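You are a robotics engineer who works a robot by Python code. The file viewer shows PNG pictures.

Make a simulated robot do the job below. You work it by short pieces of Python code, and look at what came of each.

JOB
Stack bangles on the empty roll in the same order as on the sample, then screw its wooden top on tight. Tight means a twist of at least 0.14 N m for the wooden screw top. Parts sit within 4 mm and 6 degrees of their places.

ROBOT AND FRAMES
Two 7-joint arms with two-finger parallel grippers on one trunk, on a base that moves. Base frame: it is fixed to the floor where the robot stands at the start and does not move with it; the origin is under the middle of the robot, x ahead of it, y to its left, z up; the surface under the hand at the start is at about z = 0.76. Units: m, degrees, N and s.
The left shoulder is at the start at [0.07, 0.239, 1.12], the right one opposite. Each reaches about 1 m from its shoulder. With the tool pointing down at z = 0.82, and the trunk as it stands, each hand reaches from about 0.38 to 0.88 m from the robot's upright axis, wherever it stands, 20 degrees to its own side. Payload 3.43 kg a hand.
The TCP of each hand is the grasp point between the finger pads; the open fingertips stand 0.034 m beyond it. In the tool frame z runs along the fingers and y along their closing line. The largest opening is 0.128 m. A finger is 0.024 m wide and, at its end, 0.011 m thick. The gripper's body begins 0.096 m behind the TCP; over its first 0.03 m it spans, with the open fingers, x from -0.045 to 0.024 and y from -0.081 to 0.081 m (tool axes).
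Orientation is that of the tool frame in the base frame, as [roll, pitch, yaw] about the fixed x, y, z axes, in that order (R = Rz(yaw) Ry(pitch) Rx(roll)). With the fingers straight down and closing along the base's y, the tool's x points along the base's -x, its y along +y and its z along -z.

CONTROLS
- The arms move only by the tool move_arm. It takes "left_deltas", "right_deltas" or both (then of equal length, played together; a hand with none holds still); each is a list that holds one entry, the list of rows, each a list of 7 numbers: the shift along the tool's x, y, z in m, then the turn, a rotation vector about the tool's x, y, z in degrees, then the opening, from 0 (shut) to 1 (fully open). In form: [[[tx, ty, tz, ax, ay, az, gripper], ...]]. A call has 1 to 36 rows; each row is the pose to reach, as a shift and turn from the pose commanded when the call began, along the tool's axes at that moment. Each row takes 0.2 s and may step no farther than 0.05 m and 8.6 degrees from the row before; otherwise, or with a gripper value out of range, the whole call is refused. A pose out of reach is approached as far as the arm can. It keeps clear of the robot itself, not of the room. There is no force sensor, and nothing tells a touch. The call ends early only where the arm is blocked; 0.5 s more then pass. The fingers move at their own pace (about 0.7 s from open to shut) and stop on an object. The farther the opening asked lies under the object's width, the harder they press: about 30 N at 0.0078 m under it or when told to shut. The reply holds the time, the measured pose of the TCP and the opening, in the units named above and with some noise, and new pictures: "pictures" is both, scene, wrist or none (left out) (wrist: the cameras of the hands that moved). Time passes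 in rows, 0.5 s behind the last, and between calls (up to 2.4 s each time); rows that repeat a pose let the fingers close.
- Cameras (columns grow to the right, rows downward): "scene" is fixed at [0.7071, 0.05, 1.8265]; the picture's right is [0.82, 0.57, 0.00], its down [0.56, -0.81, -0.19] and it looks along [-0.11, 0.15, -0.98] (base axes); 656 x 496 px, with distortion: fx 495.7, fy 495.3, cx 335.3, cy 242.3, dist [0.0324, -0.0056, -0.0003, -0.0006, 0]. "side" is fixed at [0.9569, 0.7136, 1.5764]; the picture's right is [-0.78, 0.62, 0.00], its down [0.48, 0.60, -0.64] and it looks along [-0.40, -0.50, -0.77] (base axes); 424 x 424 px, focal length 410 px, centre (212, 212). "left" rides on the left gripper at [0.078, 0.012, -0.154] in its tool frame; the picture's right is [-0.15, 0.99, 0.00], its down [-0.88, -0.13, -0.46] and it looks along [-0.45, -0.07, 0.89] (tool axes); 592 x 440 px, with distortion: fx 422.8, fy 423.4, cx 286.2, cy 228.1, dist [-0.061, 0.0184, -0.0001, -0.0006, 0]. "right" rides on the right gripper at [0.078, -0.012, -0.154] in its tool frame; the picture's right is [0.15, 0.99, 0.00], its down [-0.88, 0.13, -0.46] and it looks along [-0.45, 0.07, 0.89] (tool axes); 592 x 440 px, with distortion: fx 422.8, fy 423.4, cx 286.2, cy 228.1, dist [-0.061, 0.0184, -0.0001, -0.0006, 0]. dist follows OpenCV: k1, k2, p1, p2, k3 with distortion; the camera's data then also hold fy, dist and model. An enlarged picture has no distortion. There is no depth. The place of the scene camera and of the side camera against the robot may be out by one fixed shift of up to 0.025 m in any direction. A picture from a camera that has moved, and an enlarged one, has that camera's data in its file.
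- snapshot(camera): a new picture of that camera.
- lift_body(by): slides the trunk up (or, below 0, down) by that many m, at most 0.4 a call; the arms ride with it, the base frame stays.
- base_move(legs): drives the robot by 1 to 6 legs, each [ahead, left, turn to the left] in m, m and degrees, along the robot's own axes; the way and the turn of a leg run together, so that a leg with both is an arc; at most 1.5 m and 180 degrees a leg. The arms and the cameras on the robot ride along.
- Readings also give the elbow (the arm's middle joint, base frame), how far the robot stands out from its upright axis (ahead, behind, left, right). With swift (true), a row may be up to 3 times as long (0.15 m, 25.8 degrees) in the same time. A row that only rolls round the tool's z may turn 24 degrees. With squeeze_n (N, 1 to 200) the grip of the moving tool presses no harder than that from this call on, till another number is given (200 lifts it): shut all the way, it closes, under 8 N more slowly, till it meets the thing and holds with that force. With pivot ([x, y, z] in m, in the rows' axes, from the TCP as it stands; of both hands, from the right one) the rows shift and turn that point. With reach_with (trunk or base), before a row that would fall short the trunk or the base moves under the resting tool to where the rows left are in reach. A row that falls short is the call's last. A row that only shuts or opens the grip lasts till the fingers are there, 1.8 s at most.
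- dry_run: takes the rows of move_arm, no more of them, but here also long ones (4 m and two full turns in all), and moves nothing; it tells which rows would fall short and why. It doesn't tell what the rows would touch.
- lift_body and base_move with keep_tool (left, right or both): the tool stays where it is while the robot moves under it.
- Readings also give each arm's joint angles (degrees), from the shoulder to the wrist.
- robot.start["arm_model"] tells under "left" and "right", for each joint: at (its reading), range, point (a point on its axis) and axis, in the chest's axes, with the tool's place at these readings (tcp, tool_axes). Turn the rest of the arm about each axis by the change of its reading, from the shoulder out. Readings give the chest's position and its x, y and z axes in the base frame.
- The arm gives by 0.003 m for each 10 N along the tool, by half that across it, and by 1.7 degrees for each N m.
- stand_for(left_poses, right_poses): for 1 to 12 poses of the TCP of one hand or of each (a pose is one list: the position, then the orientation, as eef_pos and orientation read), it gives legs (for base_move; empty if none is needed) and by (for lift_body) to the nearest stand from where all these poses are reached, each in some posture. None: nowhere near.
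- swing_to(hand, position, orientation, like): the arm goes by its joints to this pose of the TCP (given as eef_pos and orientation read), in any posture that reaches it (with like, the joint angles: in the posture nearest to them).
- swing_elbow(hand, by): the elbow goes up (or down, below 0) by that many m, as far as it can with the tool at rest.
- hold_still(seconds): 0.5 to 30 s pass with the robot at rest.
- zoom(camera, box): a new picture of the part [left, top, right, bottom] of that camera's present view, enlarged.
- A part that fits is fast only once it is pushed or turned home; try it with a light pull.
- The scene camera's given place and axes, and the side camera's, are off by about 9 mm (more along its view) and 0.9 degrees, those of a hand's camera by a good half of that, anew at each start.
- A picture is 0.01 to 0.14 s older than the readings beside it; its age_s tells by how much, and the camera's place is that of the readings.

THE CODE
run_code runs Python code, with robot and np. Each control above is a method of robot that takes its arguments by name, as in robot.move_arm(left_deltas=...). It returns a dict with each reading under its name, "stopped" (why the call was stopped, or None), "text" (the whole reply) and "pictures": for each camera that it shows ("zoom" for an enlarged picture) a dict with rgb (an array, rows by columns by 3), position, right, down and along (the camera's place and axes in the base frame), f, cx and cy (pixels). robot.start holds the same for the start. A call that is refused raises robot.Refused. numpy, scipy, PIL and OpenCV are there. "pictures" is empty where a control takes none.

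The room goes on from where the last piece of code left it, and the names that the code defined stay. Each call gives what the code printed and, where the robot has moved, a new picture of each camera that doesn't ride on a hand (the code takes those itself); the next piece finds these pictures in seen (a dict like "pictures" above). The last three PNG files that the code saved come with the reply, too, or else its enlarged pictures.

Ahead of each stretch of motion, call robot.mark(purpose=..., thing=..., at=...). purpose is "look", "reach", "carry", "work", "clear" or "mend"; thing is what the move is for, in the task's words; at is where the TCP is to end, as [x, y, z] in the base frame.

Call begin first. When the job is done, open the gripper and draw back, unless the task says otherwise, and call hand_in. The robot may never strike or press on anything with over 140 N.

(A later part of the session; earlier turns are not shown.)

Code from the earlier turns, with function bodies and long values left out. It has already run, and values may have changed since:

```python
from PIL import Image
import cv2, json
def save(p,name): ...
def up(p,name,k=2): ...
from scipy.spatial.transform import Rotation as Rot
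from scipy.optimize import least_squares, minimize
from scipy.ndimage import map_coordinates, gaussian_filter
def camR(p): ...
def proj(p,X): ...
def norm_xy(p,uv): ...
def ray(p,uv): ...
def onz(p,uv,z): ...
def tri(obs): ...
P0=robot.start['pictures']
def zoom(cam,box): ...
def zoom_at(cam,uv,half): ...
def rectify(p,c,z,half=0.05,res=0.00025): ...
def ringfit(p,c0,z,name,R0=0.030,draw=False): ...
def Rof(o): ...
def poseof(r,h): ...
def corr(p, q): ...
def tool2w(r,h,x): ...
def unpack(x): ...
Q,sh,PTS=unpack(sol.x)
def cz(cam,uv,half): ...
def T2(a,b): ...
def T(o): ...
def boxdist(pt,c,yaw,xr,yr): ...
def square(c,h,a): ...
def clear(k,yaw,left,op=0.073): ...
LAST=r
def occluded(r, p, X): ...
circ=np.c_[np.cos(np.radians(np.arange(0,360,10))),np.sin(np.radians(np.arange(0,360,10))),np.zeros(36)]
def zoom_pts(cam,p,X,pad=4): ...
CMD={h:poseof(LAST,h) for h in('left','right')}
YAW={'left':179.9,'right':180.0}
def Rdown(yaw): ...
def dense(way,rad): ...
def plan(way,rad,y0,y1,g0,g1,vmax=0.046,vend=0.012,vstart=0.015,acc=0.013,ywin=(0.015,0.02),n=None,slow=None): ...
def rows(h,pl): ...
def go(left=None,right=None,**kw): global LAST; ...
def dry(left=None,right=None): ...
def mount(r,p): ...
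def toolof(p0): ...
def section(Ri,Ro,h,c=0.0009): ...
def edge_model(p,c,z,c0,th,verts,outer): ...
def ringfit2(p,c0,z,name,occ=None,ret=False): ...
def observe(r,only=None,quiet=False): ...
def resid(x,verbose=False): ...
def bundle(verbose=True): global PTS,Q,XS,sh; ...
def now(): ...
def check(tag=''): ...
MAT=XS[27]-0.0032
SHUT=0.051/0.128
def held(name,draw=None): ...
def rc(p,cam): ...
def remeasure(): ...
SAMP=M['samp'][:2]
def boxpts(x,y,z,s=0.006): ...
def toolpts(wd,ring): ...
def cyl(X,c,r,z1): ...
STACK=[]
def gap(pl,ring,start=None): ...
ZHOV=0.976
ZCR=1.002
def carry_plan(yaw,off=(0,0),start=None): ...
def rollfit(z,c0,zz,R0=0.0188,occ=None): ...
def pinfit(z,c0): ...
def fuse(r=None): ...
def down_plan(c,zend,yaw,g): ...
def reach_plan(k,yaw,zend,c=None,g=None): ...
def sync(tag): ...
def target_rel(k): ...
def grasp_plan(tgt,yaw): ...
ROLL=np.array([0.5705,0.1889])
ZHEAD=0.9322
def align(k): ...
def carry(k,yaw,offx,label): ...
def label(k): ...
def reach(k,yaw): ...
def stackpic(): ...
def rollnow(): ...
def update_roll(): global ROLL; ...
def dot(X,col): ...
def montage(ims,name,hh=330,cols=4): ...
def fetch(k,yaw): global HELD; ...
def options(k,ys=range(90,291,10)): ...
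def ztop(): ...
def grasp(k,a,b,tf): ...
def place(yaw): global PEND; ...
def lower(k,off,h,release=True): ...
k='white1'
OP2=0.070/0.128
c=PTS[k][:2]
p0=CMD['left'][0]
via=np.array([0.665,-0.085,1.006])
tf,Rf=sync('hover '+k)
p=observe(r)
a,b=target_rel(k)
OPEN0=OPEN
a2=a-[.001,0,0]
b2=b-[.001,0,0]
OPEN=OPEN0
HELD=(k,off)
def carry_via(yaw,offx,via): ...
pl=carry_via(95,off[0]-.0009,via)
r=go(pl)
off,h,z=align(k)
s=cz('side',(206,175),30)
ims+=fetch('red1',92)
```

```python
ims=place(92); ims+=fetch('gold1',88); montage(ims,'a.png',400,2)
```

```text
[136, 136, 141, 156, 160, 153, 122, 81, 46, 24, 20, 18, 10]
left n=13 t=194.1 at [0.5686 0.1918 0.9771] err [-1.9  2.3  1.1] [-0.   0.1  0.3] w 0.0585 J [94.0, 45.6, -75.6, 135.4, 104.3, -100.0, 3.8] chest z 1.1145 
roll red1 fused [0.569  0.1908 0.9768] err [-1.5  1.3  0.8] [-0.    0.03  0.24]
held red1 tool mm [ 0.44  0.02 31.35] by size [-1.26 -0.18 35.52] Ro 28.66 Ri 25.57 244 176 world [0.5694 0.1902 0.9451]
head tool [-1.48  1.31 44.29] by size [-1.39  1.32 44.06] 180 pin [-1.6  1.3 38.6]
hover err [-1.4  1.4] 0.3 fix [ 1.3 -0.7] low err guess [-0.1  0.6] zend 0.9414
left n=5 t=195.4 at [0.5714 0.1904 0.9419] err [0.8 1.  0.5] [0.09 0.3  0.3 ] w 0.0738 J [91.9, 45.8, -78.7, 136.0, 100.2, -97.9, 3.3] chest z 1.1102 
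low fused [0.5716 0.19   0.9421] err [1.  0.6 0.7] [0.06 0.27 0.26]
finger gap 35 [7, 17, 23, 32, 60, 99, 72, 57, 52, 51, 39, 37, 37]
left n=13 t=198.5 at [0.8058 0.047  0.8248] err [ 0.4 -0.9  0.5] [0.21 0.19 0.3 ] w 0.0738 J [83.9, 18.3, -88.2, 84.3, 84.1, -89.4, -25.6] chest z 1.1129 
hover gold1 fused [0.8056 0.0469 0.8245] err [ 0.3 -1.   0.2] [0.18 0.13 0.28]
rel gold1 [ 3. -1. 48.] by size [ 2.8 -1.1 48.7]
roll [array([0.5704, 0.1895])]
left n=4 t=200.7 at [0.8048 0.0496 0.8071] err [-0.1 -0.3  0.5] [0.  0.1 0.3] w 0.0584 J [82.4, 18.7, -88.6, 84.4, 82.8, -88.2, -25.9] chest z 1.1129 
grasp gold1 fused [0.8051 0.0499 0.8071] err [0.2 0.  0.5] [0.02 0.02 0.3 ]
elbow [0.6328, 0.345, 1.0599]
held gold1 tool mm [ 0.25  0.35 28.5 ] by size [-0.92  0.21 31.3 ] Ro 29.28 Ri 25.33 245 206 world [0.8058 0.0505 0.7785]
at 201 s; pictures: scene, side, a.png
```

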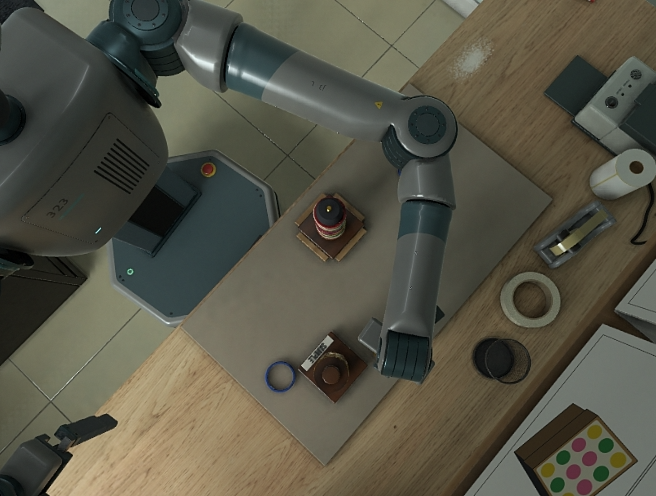

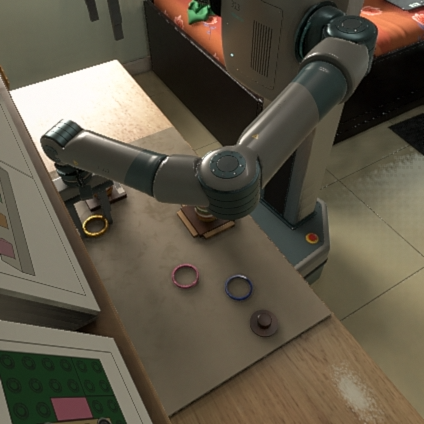

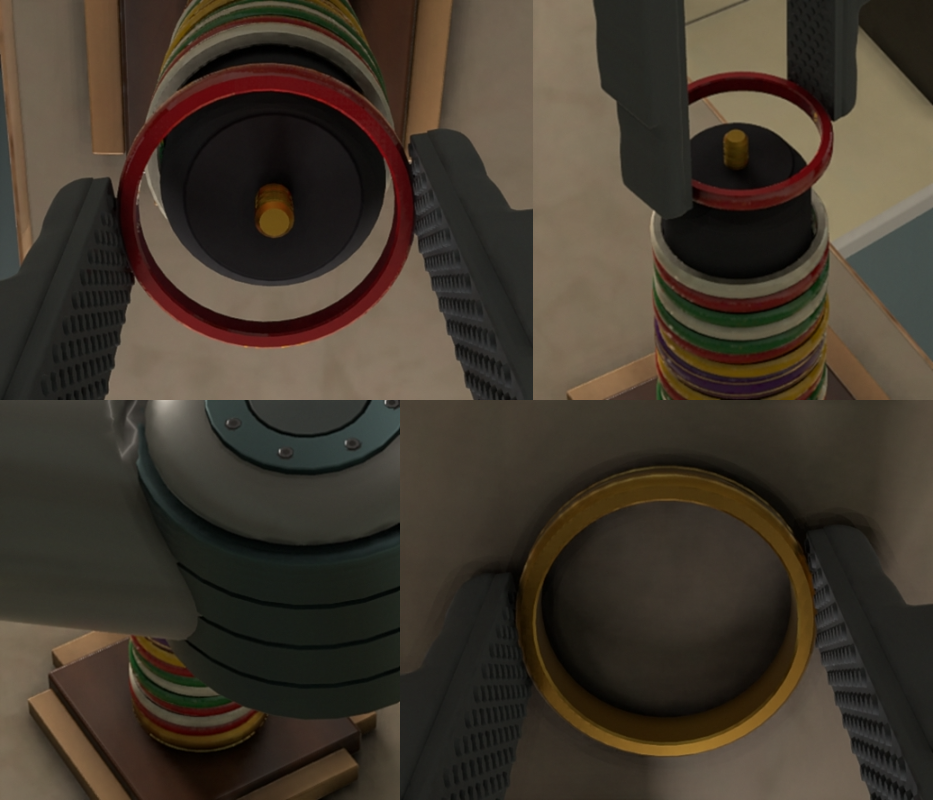

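```python
ims=place(135); montage(ims,'a.png',400,2)
C2=cz('scene',(440,138),22); D2=cz('side',(263,322),18)
for p_,n_ in((C2,'b.png'),(D2,'c.png')):
    Image.fromarray(np.clip(255*(cv2.resize(p_['rgb'],None,fx=1.6,fy=1.6,interpolation=cv2.INTER_CUBIC)/255.*2.2)**0.8,0,255).astype(np.uint8)).save(n_)
```

```text
[38, 38, 48, 48, 53, 62, 82, 72, 42, 22, 19, 19, 10]
left n=13 t=203.9 at [0.5701 0.1917 0.9789] err [0.1 1.8 2.9] [ 0.21 -0.07  0.2 ] w 0.0582 J [97.6, 46.0, -79.3, 134.9, 105.1, -97.7, 45.7] chest z 1.1148 
roll gold1 fused [0.571  0.1915 0.9787] err [1.1 1.6 2.7] [ 0.23 -0.09  0.15]
held gold1 tool mm [-0.35  0.19 28.5 ] by size [-2.46 -0.07 33.56] Ro 28.52 Ri 25.44 243 211 world [0.5724 0.1913 0.9499]
head tool [-0.92 -1.34 46.2 ] by size [-1.16 -1.38 46.82] 172 pin [-1.  -1.3 40.5]
hover err [0.7 1.3] 2.8 fix [-1.3 -0.7] low err guess [0.4 0.6] zend 0.9471
left n=5 t=205.7 at [0.5697 0.191  0.9491] err [0.7 1.3 2. ] [0.21 0.07 0.2 ] w 0.0741 J [94.4, 46.2, -81.0, 136.1, 100.9, -96.3, 46.1] chest z 1.1148 
low fused [0.57   0.191  0.9497] err [1.1 1.3 2.7] [0.17 0.05 0.18]
at 206 s; pictures: scene, side, a.png, b.png, c.png
```

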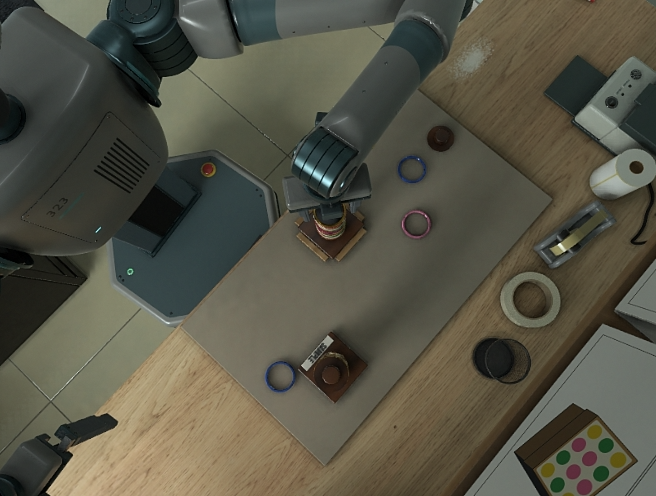

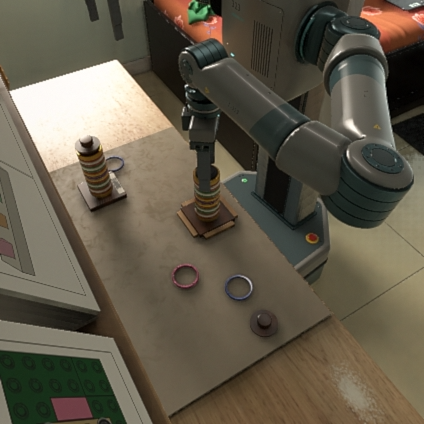

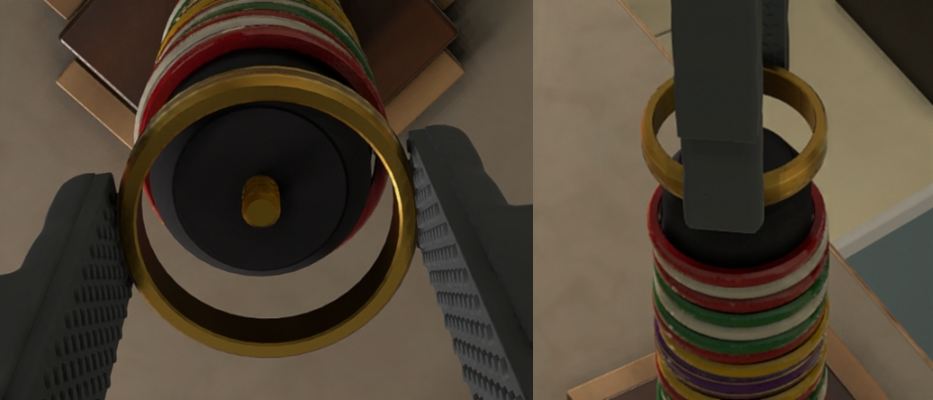

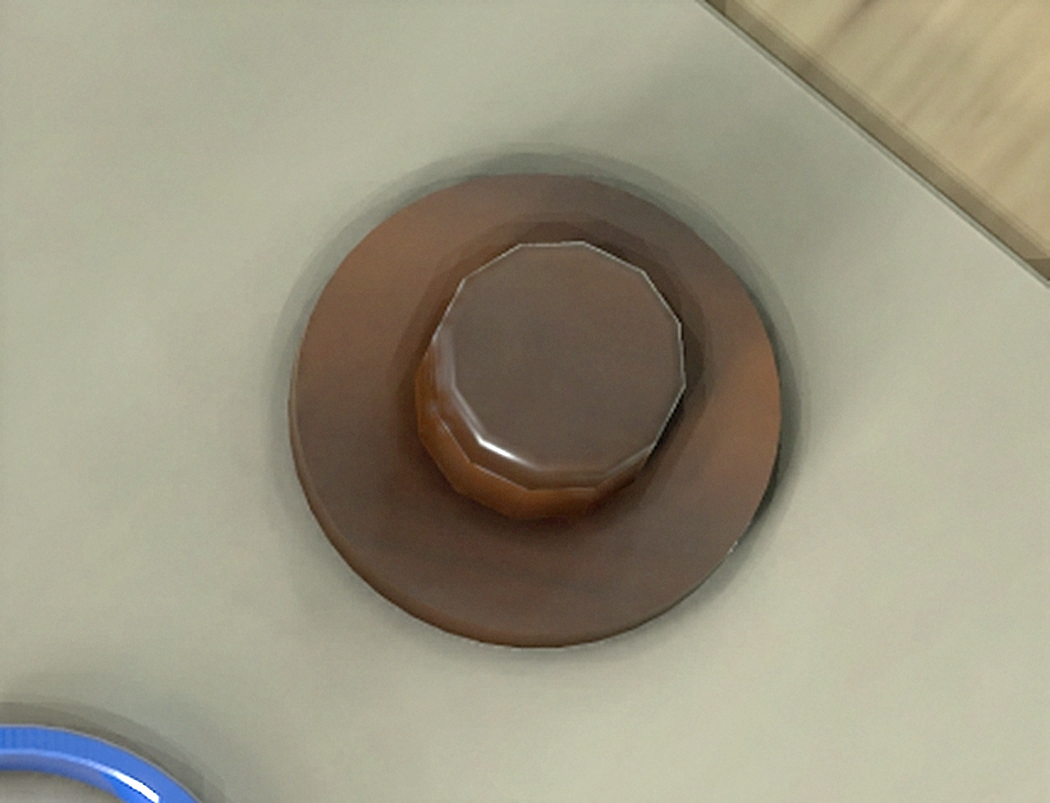

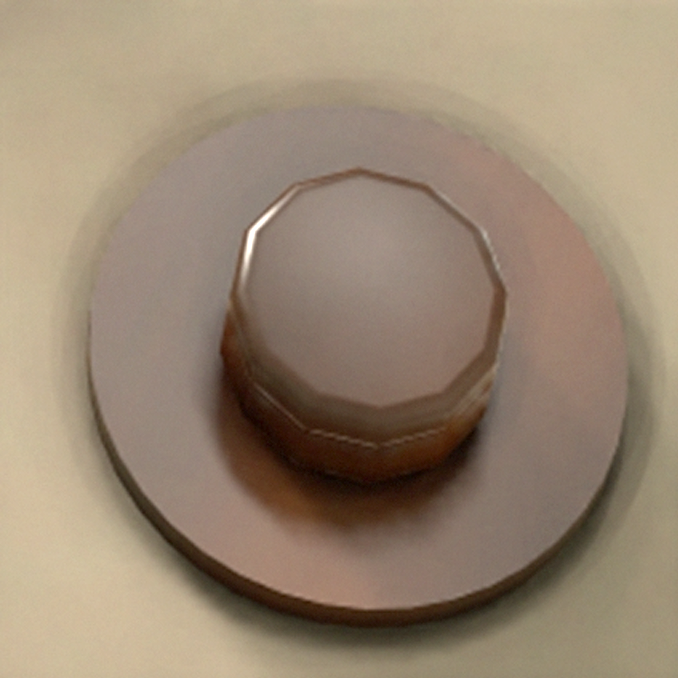

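```python
V=onz(C2,(np.array([(521,244),(584,241),(644,270),(680,324),(685,386),(465,280),(433,337)])+.5)/1.6-.5,0.788)[:,:2]
V2=onz(D2,(np.array([(358,168),(428,184),(485,230),(507,294),(295,183),(247,231),(230,293)])+.5)/1.6-.5,0.788)[:,:2]
for W_ in(V,V2):
    s=least_squares(lambda q:np.linalg.norm(W_-q[:2],axis=1)-q[2],[.655,.485,.015],x_scale=1e-3).x
    print(s,np.degrees(np.arctan2(*(W_-s[:2]).T[::-1]))%30)
print('disc top',tri([(C2,(538/1.6,405/1.6)),(D2,(359/1.6,358/1.6))]),'knob top',tri([(C2,(561/1.6,356/1.6)),(D2,(369/1.6,286/1.6))]))
print('disc rim h',(626-608)/1.6/D2['f']*0.89/0.49)
print(len(STACK),STACK,ztop())
```

```text
[0.6554 0.4849 0.015 ] [20.561  21.8189 21.662  21.3564 21.3967 22.2215 23.776 ]
[0.6551 0.4849 0.0148] [21.9241 22.0045 21.7215 22.2758 19.8966 20.8564 20.1303]
disc top [0.6554 0.4852 0.7733] knob top [0.6553 0.4845 0.7898]
disc rim h 0.0042292607822390065
19 ['gold2', 'red6', 'white3', 'red5', 'green1', 'white2', 'green2', 'red4', 'yellow2', 'purple', 'yellow1', 'red2', 'green4', 'white4', 'green3', 'red3', 'white1', 'red1', 'gold1'] 0.9218999999999999
at 206 s; pictures: none, as the robot has not moved
```

```python
CAP=np.array([0.6553,0.4849]); OPC=0.046/0.128; SHC=0.020/0.128
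pl=reach_plan(None,186.5,0.832,c=CAP-[0,.001],g=OPC)
pl=[(p,y,OPEN if i<3 else OPEN+(OPC-OPEN)*min(1,(i-2)/5)) for i,(p,y,g) in enumerate(pl)]
print(gap(pl,False)); print(dry(pl))
robot.mark(purpose='reach',thing='wooden top',at=[float(CAP[0]),float(CAP[1]),0.8125])
r=go(pl); tf,Rf=sync('hover cap'); update_roll()
p=corr(robot.snapshot(camera='left')['pictures']['left'],Q['left'])
zc=corr(zoom_pts('left',p,np.r_[CAP,.78]+circ*.04),Q['left']); up(zc,'a.png',1.6)
ps=corr(P0['side'],Q['side'])
s1=cz('side',proj(ps,np.r_[ROLL,.865]),36); s2=cz('side',proj(ps,np.r_[SAMP,.865]),36)
Image.fromarray(np.hstack([cv2.resize(s['rgb'],None,fx=1.7,fy=1.7,interpolation=cv2.INTER_CUBIC) for s in(s1,s2)])).save('b.png')
up(cz('scene',(329,215),25),'c.png',1.3)
```

```text
[5, 20, 22, 29, 57, 93, 135, 175, 204, 208, 199, 194, 192, 191]
every row is in reach
left n=14 t=209.4 at [0.656  0.4847 0.8309] err [ 0.7  0.8 -1.1] [0.07 0.31 0.1 ] w 0.0481 J [80.4, 75.6, -86.0, 109.5, 85.9, -85.9, 40.6] chest z 1.1166 
hover cap fused [0.6563 0.4841 0.8312] err [ 1.   0.2 -0.8] [0.12 0.27 0.06]
roll [array([0.5704, 0.1895]), array([0.5704, 0.1895])]
at 209 s; pictures: scene, side, a.png, b.png, c.png
```

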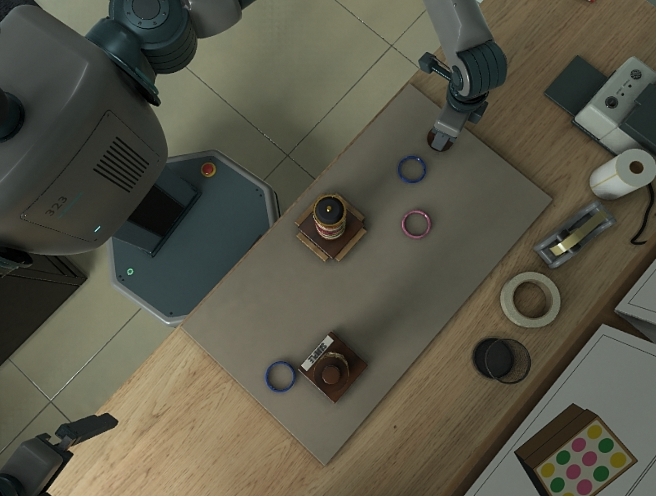

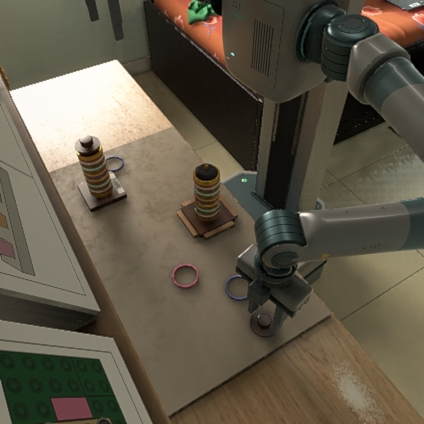

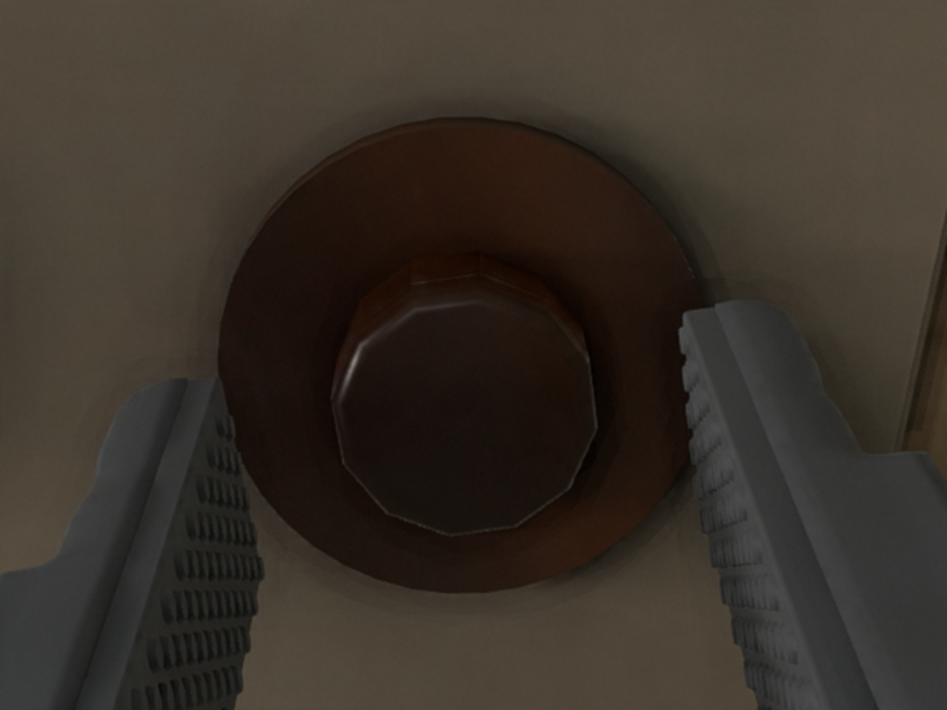

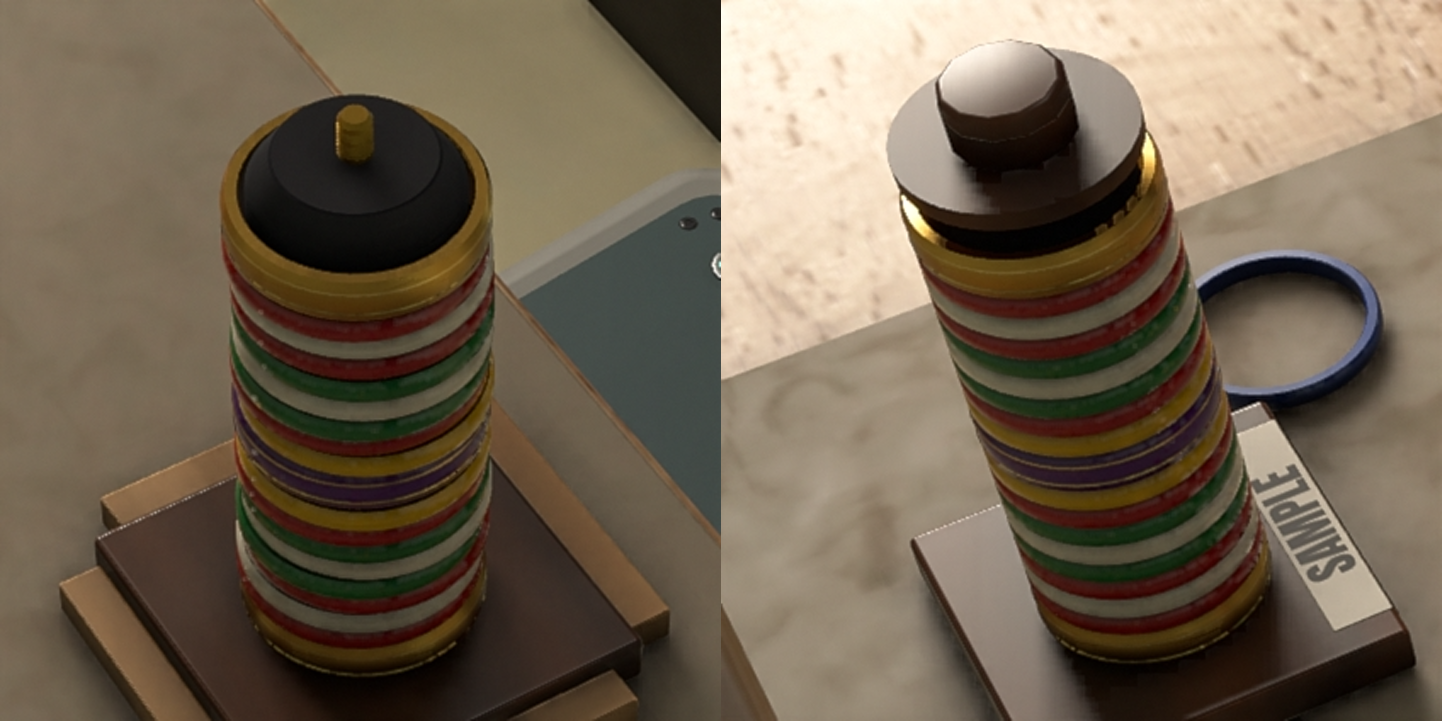

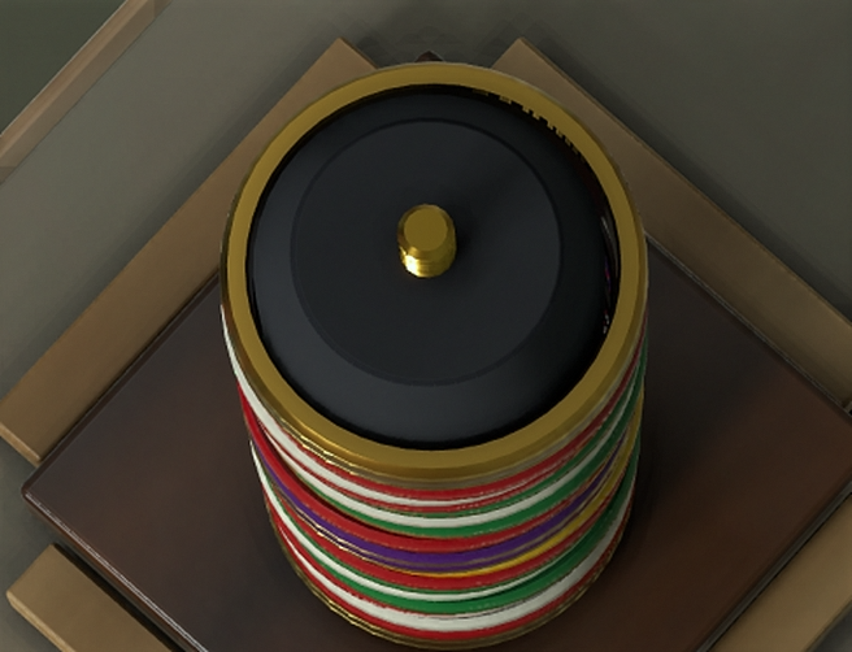

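```python
def discfit(z,c0,zmid,occ,R0=0.029,sign=1):
    # silhouette of the top's disc (4 mm thick), dark red-brown against its ground
    img=z['rgb'].astype(np.float32); th=np.radians(np.arange(0,360,2)); c=np.array(c0[:2],float); R=R0; rr=np.arange(.022,.038,.00005)
    for win in(.003,.0012,.0007):
        X=np.stack([c[0]+np.outer(np.cos(th),rr),c[1]+np.outer(np.sin(th),rr),np.full((len(th),len(rr)),zmid)],-1)
        uv=proj(z,X).astype(np.float32); L=np.log(gaussian_filter(cv2.remap(img,uv[...,0],uv[...,1],cv2.INTER_LINEAR,borderMode=cv2.BORDER_REPLICATE),(0,3,0))+8)
        G=np.linalg.norm(np.gradient(L,axis=1),axis=-1)
        m=edge_model(z,c,zmid,c,th,[(R,.0018),(R,-.0018)],True); Gw=np.where(abs(rr[None]-m[:,None])<win,G,-1)
        ok=~occ(np.c_[c[0]+m*np.cos(th),c[1]+m*np.sin(th),np.full(len(th),zmid)]); e=rr[Gw.argmax(1)]; cc=c.copy()
        s=least_squares(lambda q:edge_model(z,q[:2],zmid,cc,th[ok],[(q[2],.0018),(q[2],-.0018)],True)-e[ok],np.r_[c,R],loss='cauchy',f_scale=.00015,x_scale=1e-3); c,R=s.x[:2],s.x[2]
    return np.r_[c,zmid],R,int((abs(s.fun)<.0003).sum()),int(ok.sum())
t,R=now()
r2={'left_eef_pos':t,'left_orientation':Rot.from_matrix(R).as_euler('xyz',degrees=True),'left_grip_width':0.046}
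X,Rd,ni,n=discfit(zc,CAP,0.772,lambda X:occluded(r2,zc,X)); print(X,Rd,ni,n,R.T@(X-t))
V=onz(zc,(np.array([(343,462),(386,514),(452,535),(517,527),(571,487),(597,428),(589,362),(333,401)])+.5)/1.6-.5,0.7885)[:,:2]
s=least_squares(lambda q:np.linalg.norm(V-q[:2],axis=1)-q[2],[.655,.485,.015],x_scale=1e-3).x
print(s,np.degrees(np.arctan2(*(V-s[:2]).T[::-1]))%30,R.T@(np.r_[s[:2],.7885]-t))
print('disc R from scene',discfit(C2,CAP,0.772,lambda X:np.zeros(len(X),bool)))
```

```text
[0.656  0.4839 0.772 ] 0.0291263288016518 116 137 [0.0003 0.0002 0.0596]
[0.6558 0.4839 0.0149] [20.426  21.3669 22.5331 21.9375 22.4437 22.294  22.8279 21.7388] [0.0006 0.0002 0.0431]
disc R from scene (array([0.6554, 0.4849, 0.772 ]), np.float64(0.029133552000032446), 160, 180)
at 209 s; pictures: none, as the robot has not moved
```

```python
eh=tf-CMD['left'][0]
tgt=CMD['left'][0]+Rdown(186.5)@np.array([.0004,.0002,tf[2]-0.8125+.0008])+np.r_[0.4*(eh[:2]-[0,.0008]),0]
p0=CMD['left'][0]
pl=[(np.r_[tgt[:2],p0[2]+(tgt[2]-p0[2])*u],186.5,OPC) for u in(.5,.87,1)]+[(tgt,186.5,SHC)]
r=go(pl,squeeze_n=15); tf,Rf=sync('grasp cap')
def heldcap(zt):
    p0=robot.snapshot(camera='left')['pictures']['left']; t,R=toolof(p0); X=t+R@np.array([0,0,zt])
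    z=corr(zoom_pts('left',corr(p0,Q['left']),X+circ*0.04),Q['left'])
    r2={'left_eef_pos':t,'left_orientation':Rot.from_matrix(R).as_euler('xyz',degrees=True),'left_grip_width':LAST['left_grip_width']}
    def occ(X):
        T_=(X-t)@R; return (T_[:,0]<0.013)&(abs(T_[:,1])>0.008)|(T_[:,0]<-0.01)&False
    Xd,Rd,ni,n=discfit(z,X,X[2],occ); Xs=z['position']+(Xd-z['position'])*0.02913/Rd
    print('cap tool',(R.T@(Xd-t)*1e3).round(2),'by size',(R.T@(Xs-t)*1e3).round(2),'R %.2f'%(Rd*1e3),ni,n)
    return R.T@(Xd-t),R.T@(Xs-t),z
ca,cb,z=heldcap(tf[2]-0.772); up(z,'a.png',1.6)
up(cz('side',(263,318),22),'b.png',1.6)
```

```text
left n=4 t=212.7 at [0.6566 0.4865 0.8107] err [ 1.3  2.7 -1.8] [-0.11  0.09  0.  ] w 0.0289 J [78.2, 75.4, -86.6, 109.1, 84.6, -83.4, 40.5] chest z 1.1166 
grasp cap fused [0.657  0.4863 0.8114] err [ 1.7  2.5 -1.1] [-0.06  0.08 -0.  ]
cap tool [ 0.74  0.13 39.4 ] by size [ 0.39  0.09 40.3 ] R 29.00 71 80
at 213 s; pictures: scene, side, a.png, b.png
```

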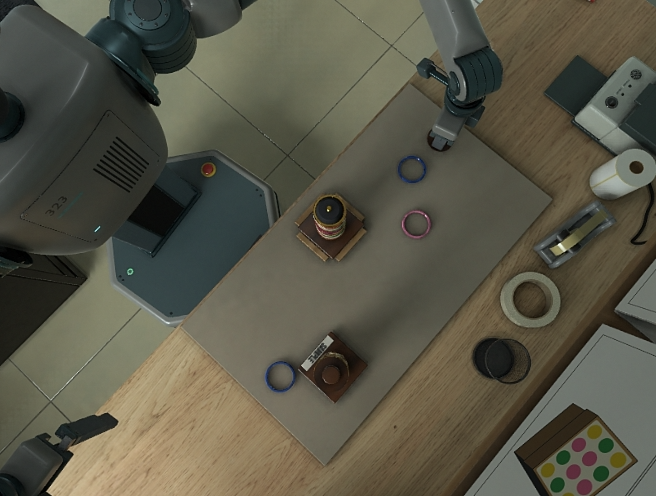

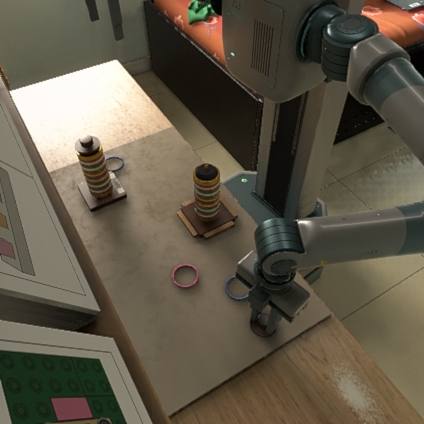

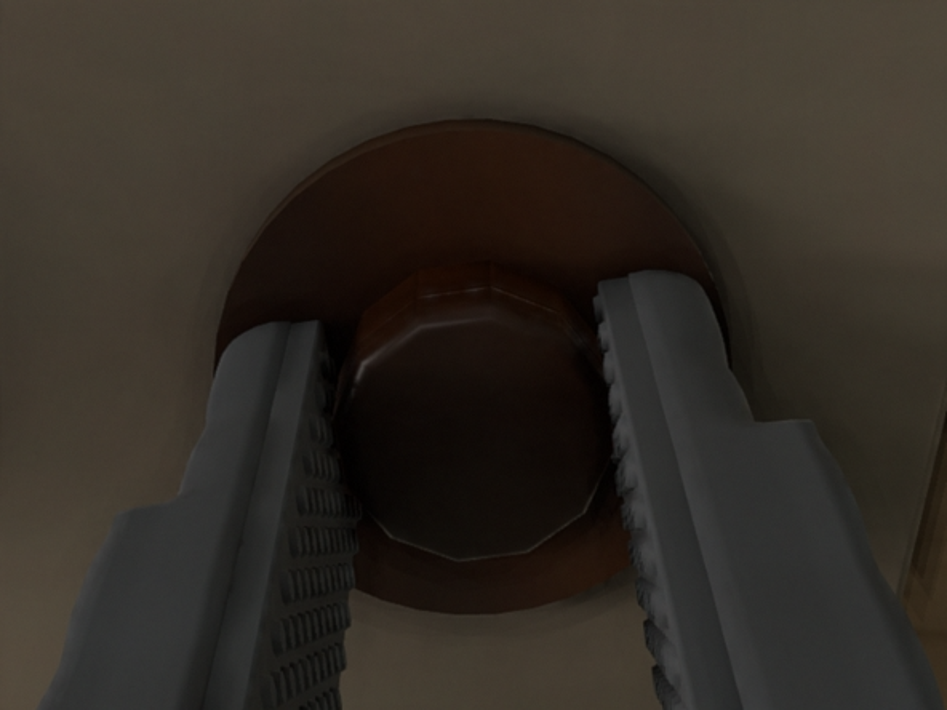

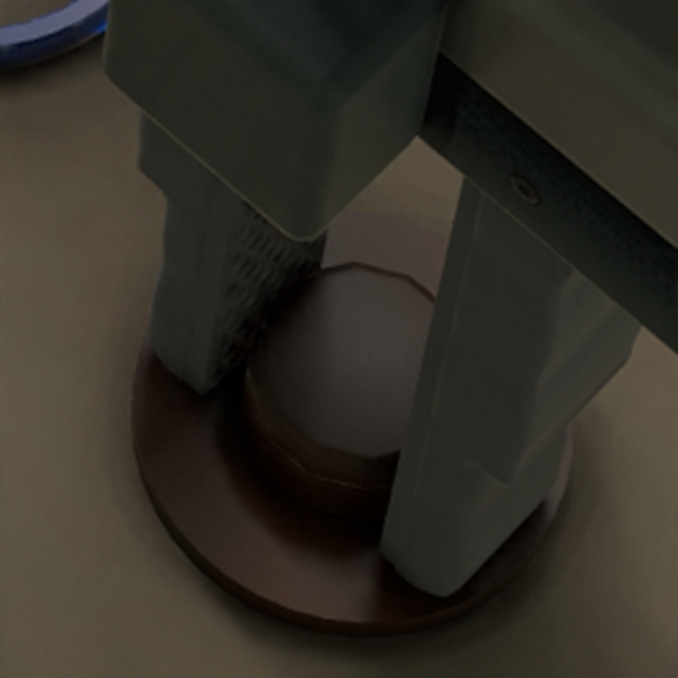

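```python
Y0=252.; capoff=np.array([0.0005,0.0001,0])
c=ROLL-(Rdown(Y0)@capoff)[:2]-[0.0003,0.0008]; p0=CMD['left'][0]
pl=plan([p0,np.r_[p0[:2],1.014],np.r_[c,1.014],np.r_[c,0.991]],[(0.13,0.12),(0.035,0.02)],186.5,Y0,SHC,SHC,vstart=0.02,vend=0.008)
print(np.array([np.r_[p,y] for p,y,g in pl])); print(dry(pl))
robot.mark(purpose='carry',thing='wooden top',at=[float(ROLL[0]),float(ROLL[1]),0.985])
r=go(pl); tf,Rf=sync('cap over pin')
ca,cb,z=heldcap(0.040); up(z,'a.png',1.6)
sd=cz('side',(206,165),22); up(sd,'b.png',2)
up(cz('scene',(329,212),30),'c.png',1.3)
```

```text
[[  0.6553   0.4838   0.837  187.388 ]
 [  0.6553   0.4838   0.873  191.3543]
 [  0.6547   0.4818   0.916  197.1909]
 [  0.6514   0.4705   0.9574 203.9462]
 [  0.6441   0.445    0.991  211.3092]
 [  0.6334   0.4078   1.0093 218.9753]
 [  0.6215   0.3667   1.014  226.6503]
 [  0.6096   0.3252   1.014  234.0453]
 [  0.5979   0.2845   1.014  240.7222]
 [  0.5878   0.2497   1.014  245.785 ]
 [  0.5797   0.2214   1.014  249.3111]
 [  0.5736   0.2002   1.0104 251.5993]
 [  0.5706   0.1899   0.9997 252.    ]
 [  0.5704   0.1891   0.991  252.    ]]
every row is in reach
left n=14 t=216.8 at [0.5713 0.189  0.9932] err [ 0.9 -0.1  2.2] [ 0.22  0.03 -0.1 ] w 0.0289 J [103.6, 45.7, -83.6, 133.8, 107.9, -95.1, 161.5] chest z 1.1126 
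cap over pin fused [0.5721 0.189  0.994 ] err [ 1.7 -0.1  3. ] [ 0.22 -0.02 -0.07]
cap tool [ 1.06  1.66 40.  ] by size [ 2.5   1.8  36.25] R 29.70 43 82
at 217 s; pictures: scene, side, a.png, b.png, c.png
```

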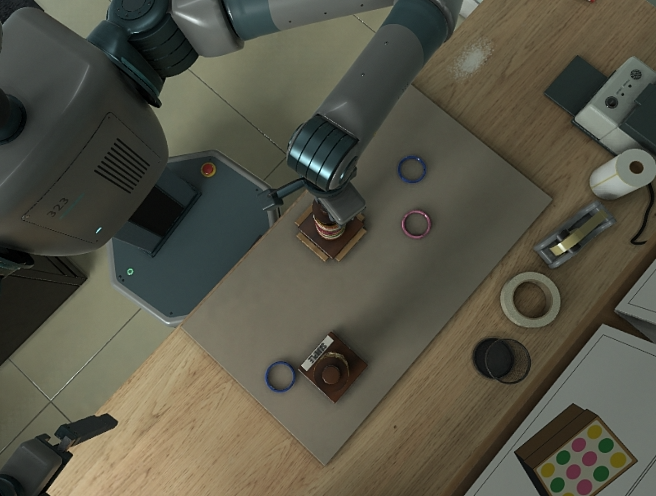

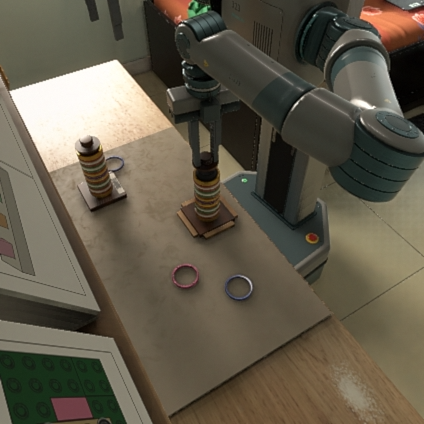

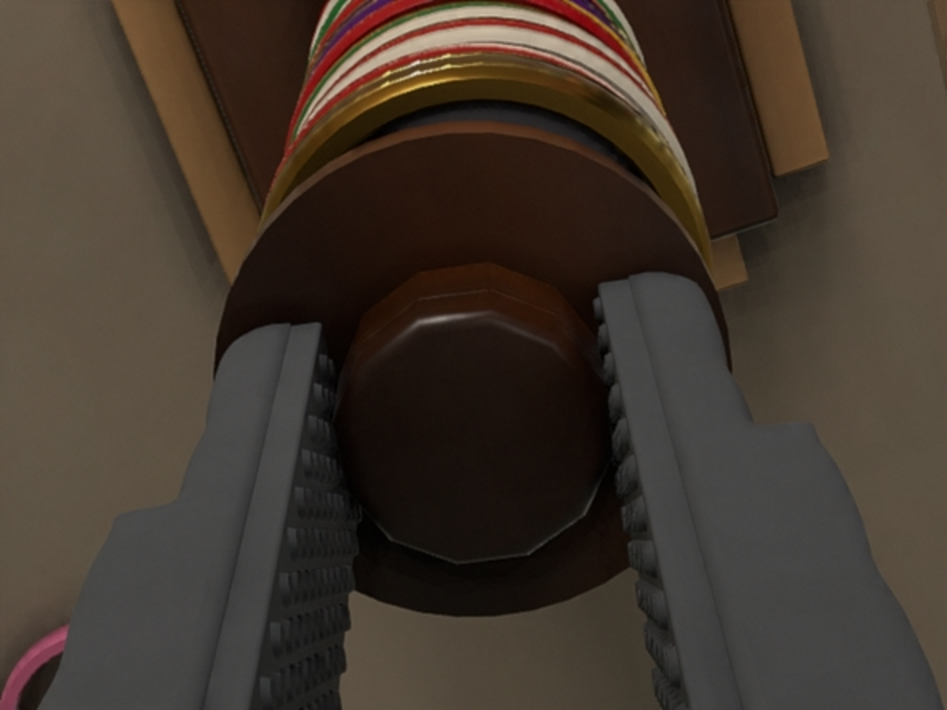

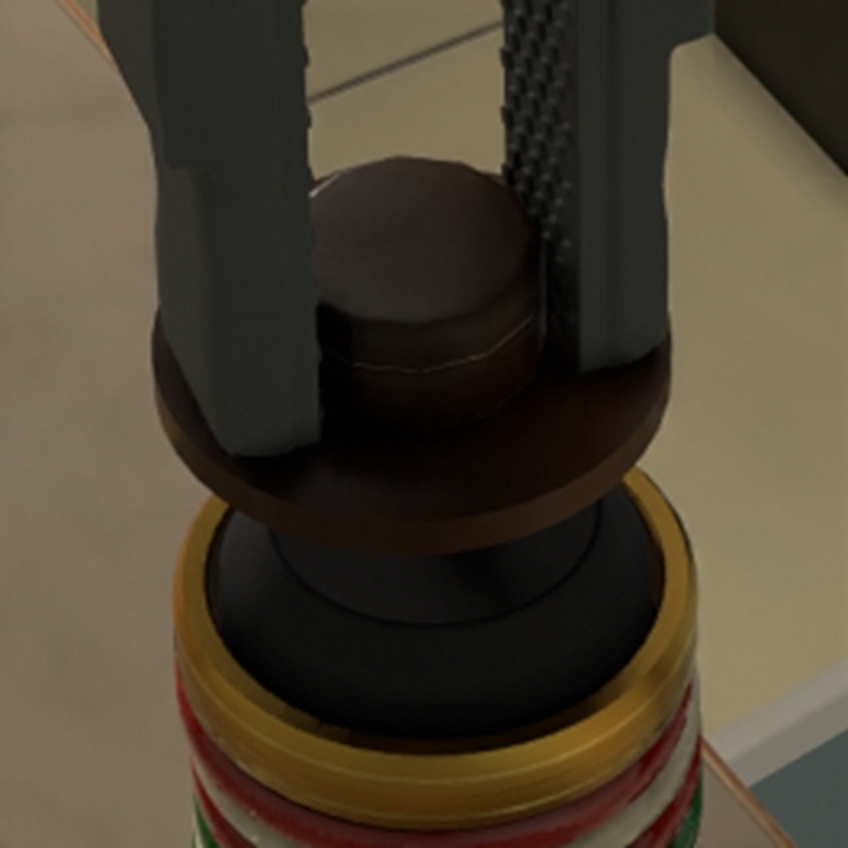

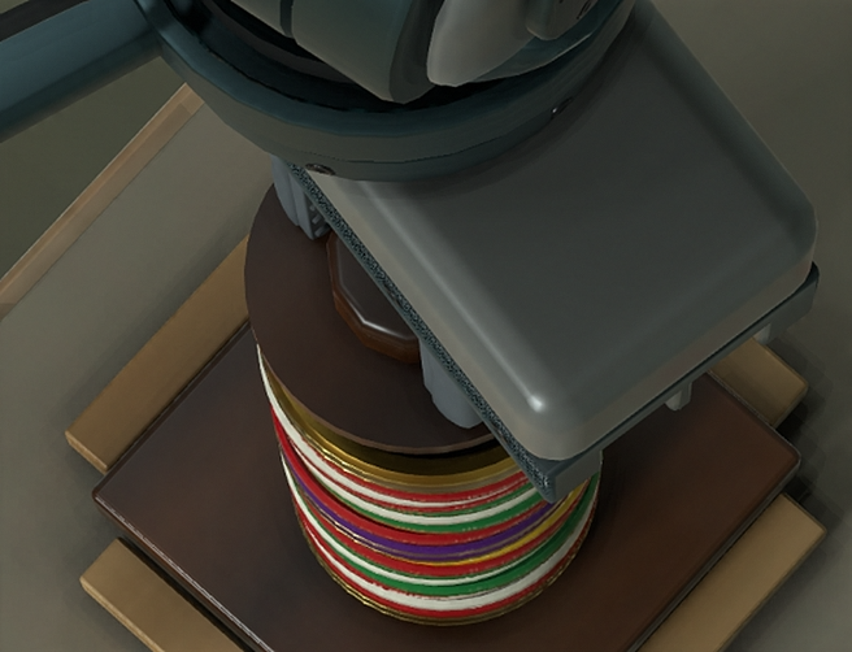

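```python
def capworld(z0,c0=None,show=False):
    # centre of the top's disc from its outline in the scene and side cameras
    tf,Rf=fuse(); r2={'left_eef_pos':tf,'left_orientation':Rot.from_matrix(Rf).as_euler('xyz',degrees=True)}
    w2=LAST['left_grip_width']/2; c=np.r_[ROLL if c0 is None else c0,z0]
    pics=[cz(cam,proj(corr(P0[cam],Q[cam]),c),half) for cam,half in(('scene',30),('side',24))]
    def hid(p,X):
        s=np.linspace(0.6,1.0,300)[:,None,None]; T_=((p['position']+(X[None]-p['position'])*s)-tf)@Rf
        f=(abs(T_[...,0])<.015)&(abs(T_[...,1])>w2-.002)&(abs(T_[...,1])<w2+np.where(T_[...,2]>0,.014,.021))&(T_[...,2]<.037)&(T_[...,2]>-.1)
        b=(abs(T_[...,0])<.027)&(abs(T_[...,1])<.07)&(T_[...,2]<-.092)&(T_[...,2]>-.14)|(np.hypot(T_[...,0],T_[...,1])<.05)&(T_[...,2]<-.096)&(T_[...,2]>-.3)
        kn=(np.hypot(*(((p['position']+(X[None]-p['position'])*s))[...,:2]-c[:2]).transpose(2,0,1))<.017)&((p['position']+(X[None]-p['position'])*s)[...,2]<c[2]+.019)
        return (f|b|kn).any(0)
    th=np.radians(np.arange(0,360,2)); rr=np.arange(.02,.04,.00005); V_=[(.02913,.0018),(.02913,-.0018)]
    for win in(.0022,.001,.0006):
        E_=[]; cc=c.copy()
        for p in pics:
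            X=np.stack([c[0]+np.outer(np.cos(th),rr),c[1]+np.outer(np.sin(th),rr),np.full((len(th),len(rr)),c[2])],-1)
            uv=proj(p,X).astype(np.float32); L=np.log(gaussian_filter(cv2.remap(p['rgb'].astype(np.float32),uv[...,0],uv[...,1],cv2.INTER_LINEAR,borderMode=cv2.BORDER_REPLICATE),(0,3,0))+8)
            G=np.linalg.norm(np.gradient(L,axis=1),axis=-1); m=edge_model(p,c[:2],c[2],c[:2],th,V_,True)
            ok=~hid(p,np.c_[c[0]+m*np.cos(th),c[1]+m*np.sin(th),np.full(len(th),c[2])])
            E_.append((th[ok],rr[np.where(abs(rr[None]-m[:,None])<win,G,-1).argmax(1)][ok]))
        s=least_squares(lambda q:np.concatenate([edge_model(p,q[:2],cc[2],cc[:2],t_,[(a_,b_+q[2]-cc[2]) for a_,b_ in V_],True)-e for p,(t_,e) in zip(pics,E_)]),c,loss='cauchy',f_scale=.00015,x_scale=1e-3); c=s.x
    print('disc centre',c,'off roll',((c[:2]-ROLL)*1e3).round(2),'gap over head %.1f'%((c[2]-.002-ZHEAD)*1e3),[len(e[0]) for e in E_],int((abs(s.fun)<.0003).sum()))
    if show:
        ims=[]
        for p in pics:
            im=np.clip(cv2.resize(p['rgb'],None,fx=1.5,fy=1.5)*1.7,0,255).astype(np.uint8)
            for dz in(.002,-.002):
                for X in circ: cv2.circle(im,tuple(int(round(v)) for v in proj(p,c+X*.02913+[0,0,dz])*1.5+.25),1,(0,255,0),-1)
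            ims.append({'rgb':im})
        montage(ims,'a.png',636,2)
    return c
cw=capworld(tf[2]-0.040,c0=[0.5722,0.1882],show=True); print(tf)
```

```text
disc centre [0.5711 0.1873 0.9545] off roll [ 0.7  -2.16] gap over head 20.3 [36, 82] 90
[0.5721 0.189  0.994 ]
at 217 s; pictures: a.png
```

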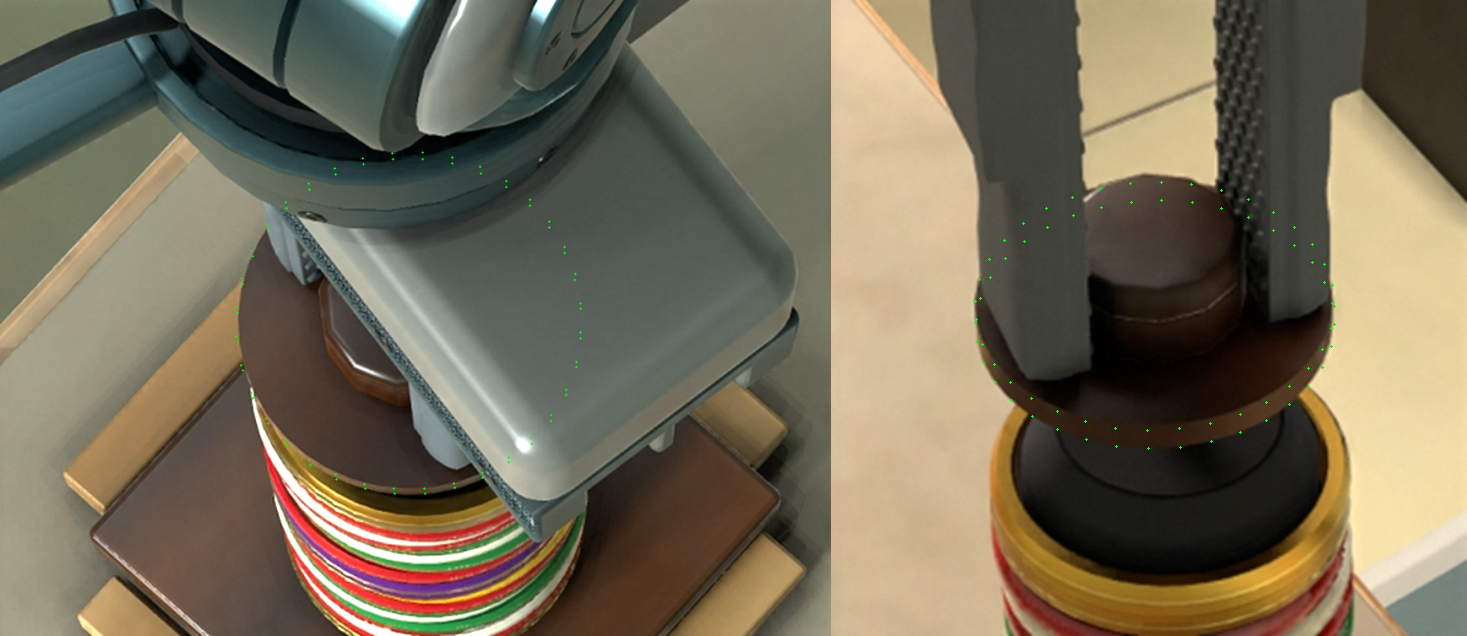

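```python
p0=CMD['left'][0]; c=p0[:2]+[-.0011,.0017]
pl=[(np.r_[c,p0[2]-dz],Y0,SHC) for dz in(.003,.007,.0105)]
r=go(pl); tf,Rf=sync('cap on pin')
cw=capworld(tf[2]-0.040,show=True)
ca,cb,z=heldcap(0.040); up(z,'b.png',1.3)
```

```text
left n=3 t=217.9 at [0.5696 0.1912 0.9814] err [0.3 0.4 0.9] [ 0.25 -0.19 -0.  ] w 0.0289 J [102.4, 46.2, -84.3, 135.0, 106.2, -94.4, 161.9] chest z 1.1126 
cap on pin fused [0.5696 0.1911 0.9817] err [0.3 0.3 1.2] [ 0.22 -0.09 -0.05]
disc centre [0.5695 0.1895 0.9422] off roll [-0.93  0.04] gap over head 8.0 [36, 88] 100
cap tool [ 0.6  -0.01 40.  ] by size [ 0.69 -0.   39.76] R 29.17 71 80
at 218 s; pictures: scene, side, a.png, b.png
```

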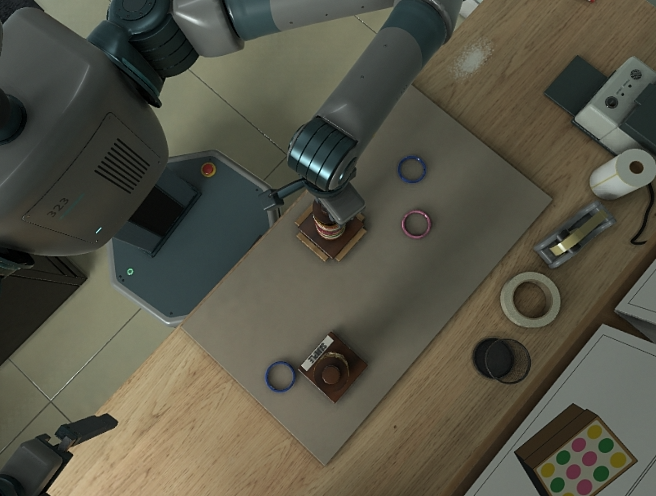

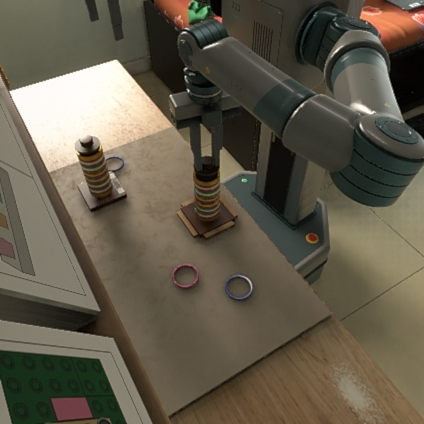

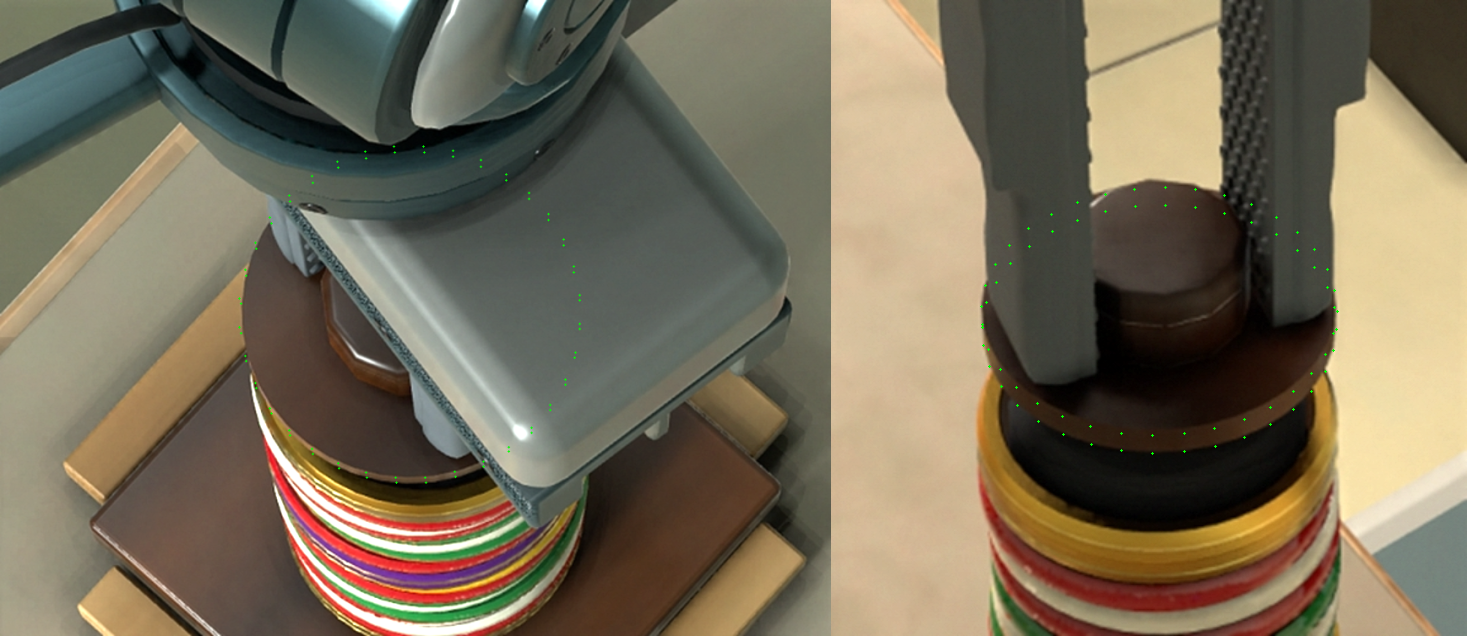

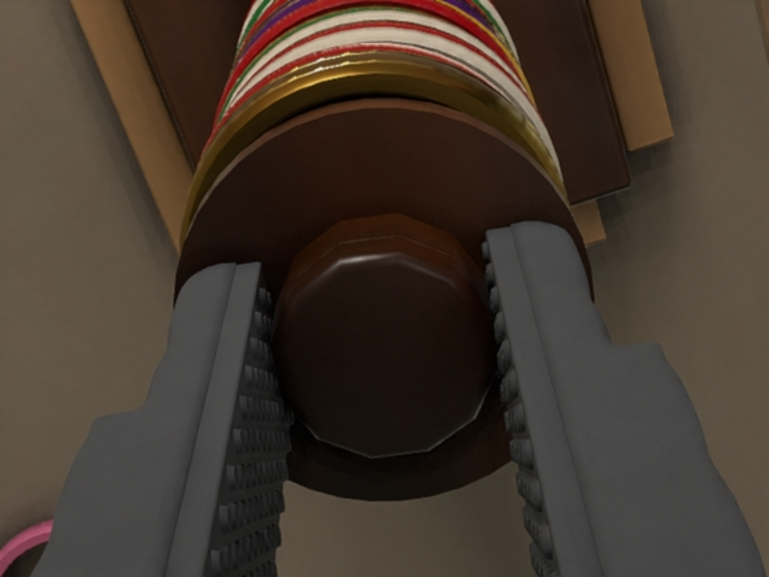

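```python
p0=CMD['left'][0]
pl=[(p0+[.0004,0,-dz],Y0,SHC) for dz in(.002,.004)]
r=go(pl); tf,Rf=sync('cap on thread')
cw=capworld(tf[2]-0.040,show=True)
ca,cb,z=heldcap(0.040)
```

```text
left n=2 t=218.7 at [0.57   0.1905 0.9783] err [ 0.3 -0.3  1.8] [ 0.29 -0.09 -0.1 ] w 0.0289 J [102.1, 46.2, -84.4, 134.8, 105.8, -94.3, 161.7] chest z 1.1128 
cap on thread fused [0.5698 0.1911 0.979 ] err [0.1 0.3 2.5] [ 0.32 -0.01 -0.07]
disc centre [0.5681 0.1877 0.9368] off roll [-2.29 -1.78] gap over head 2.6 [41, 87] 83
cap tool [ 0.64 -0.03 40.  ] by size [ 0.71 -0.03 39.82] R 29.16 71 80
at 219 s; pictures: scene, side, a.png
```

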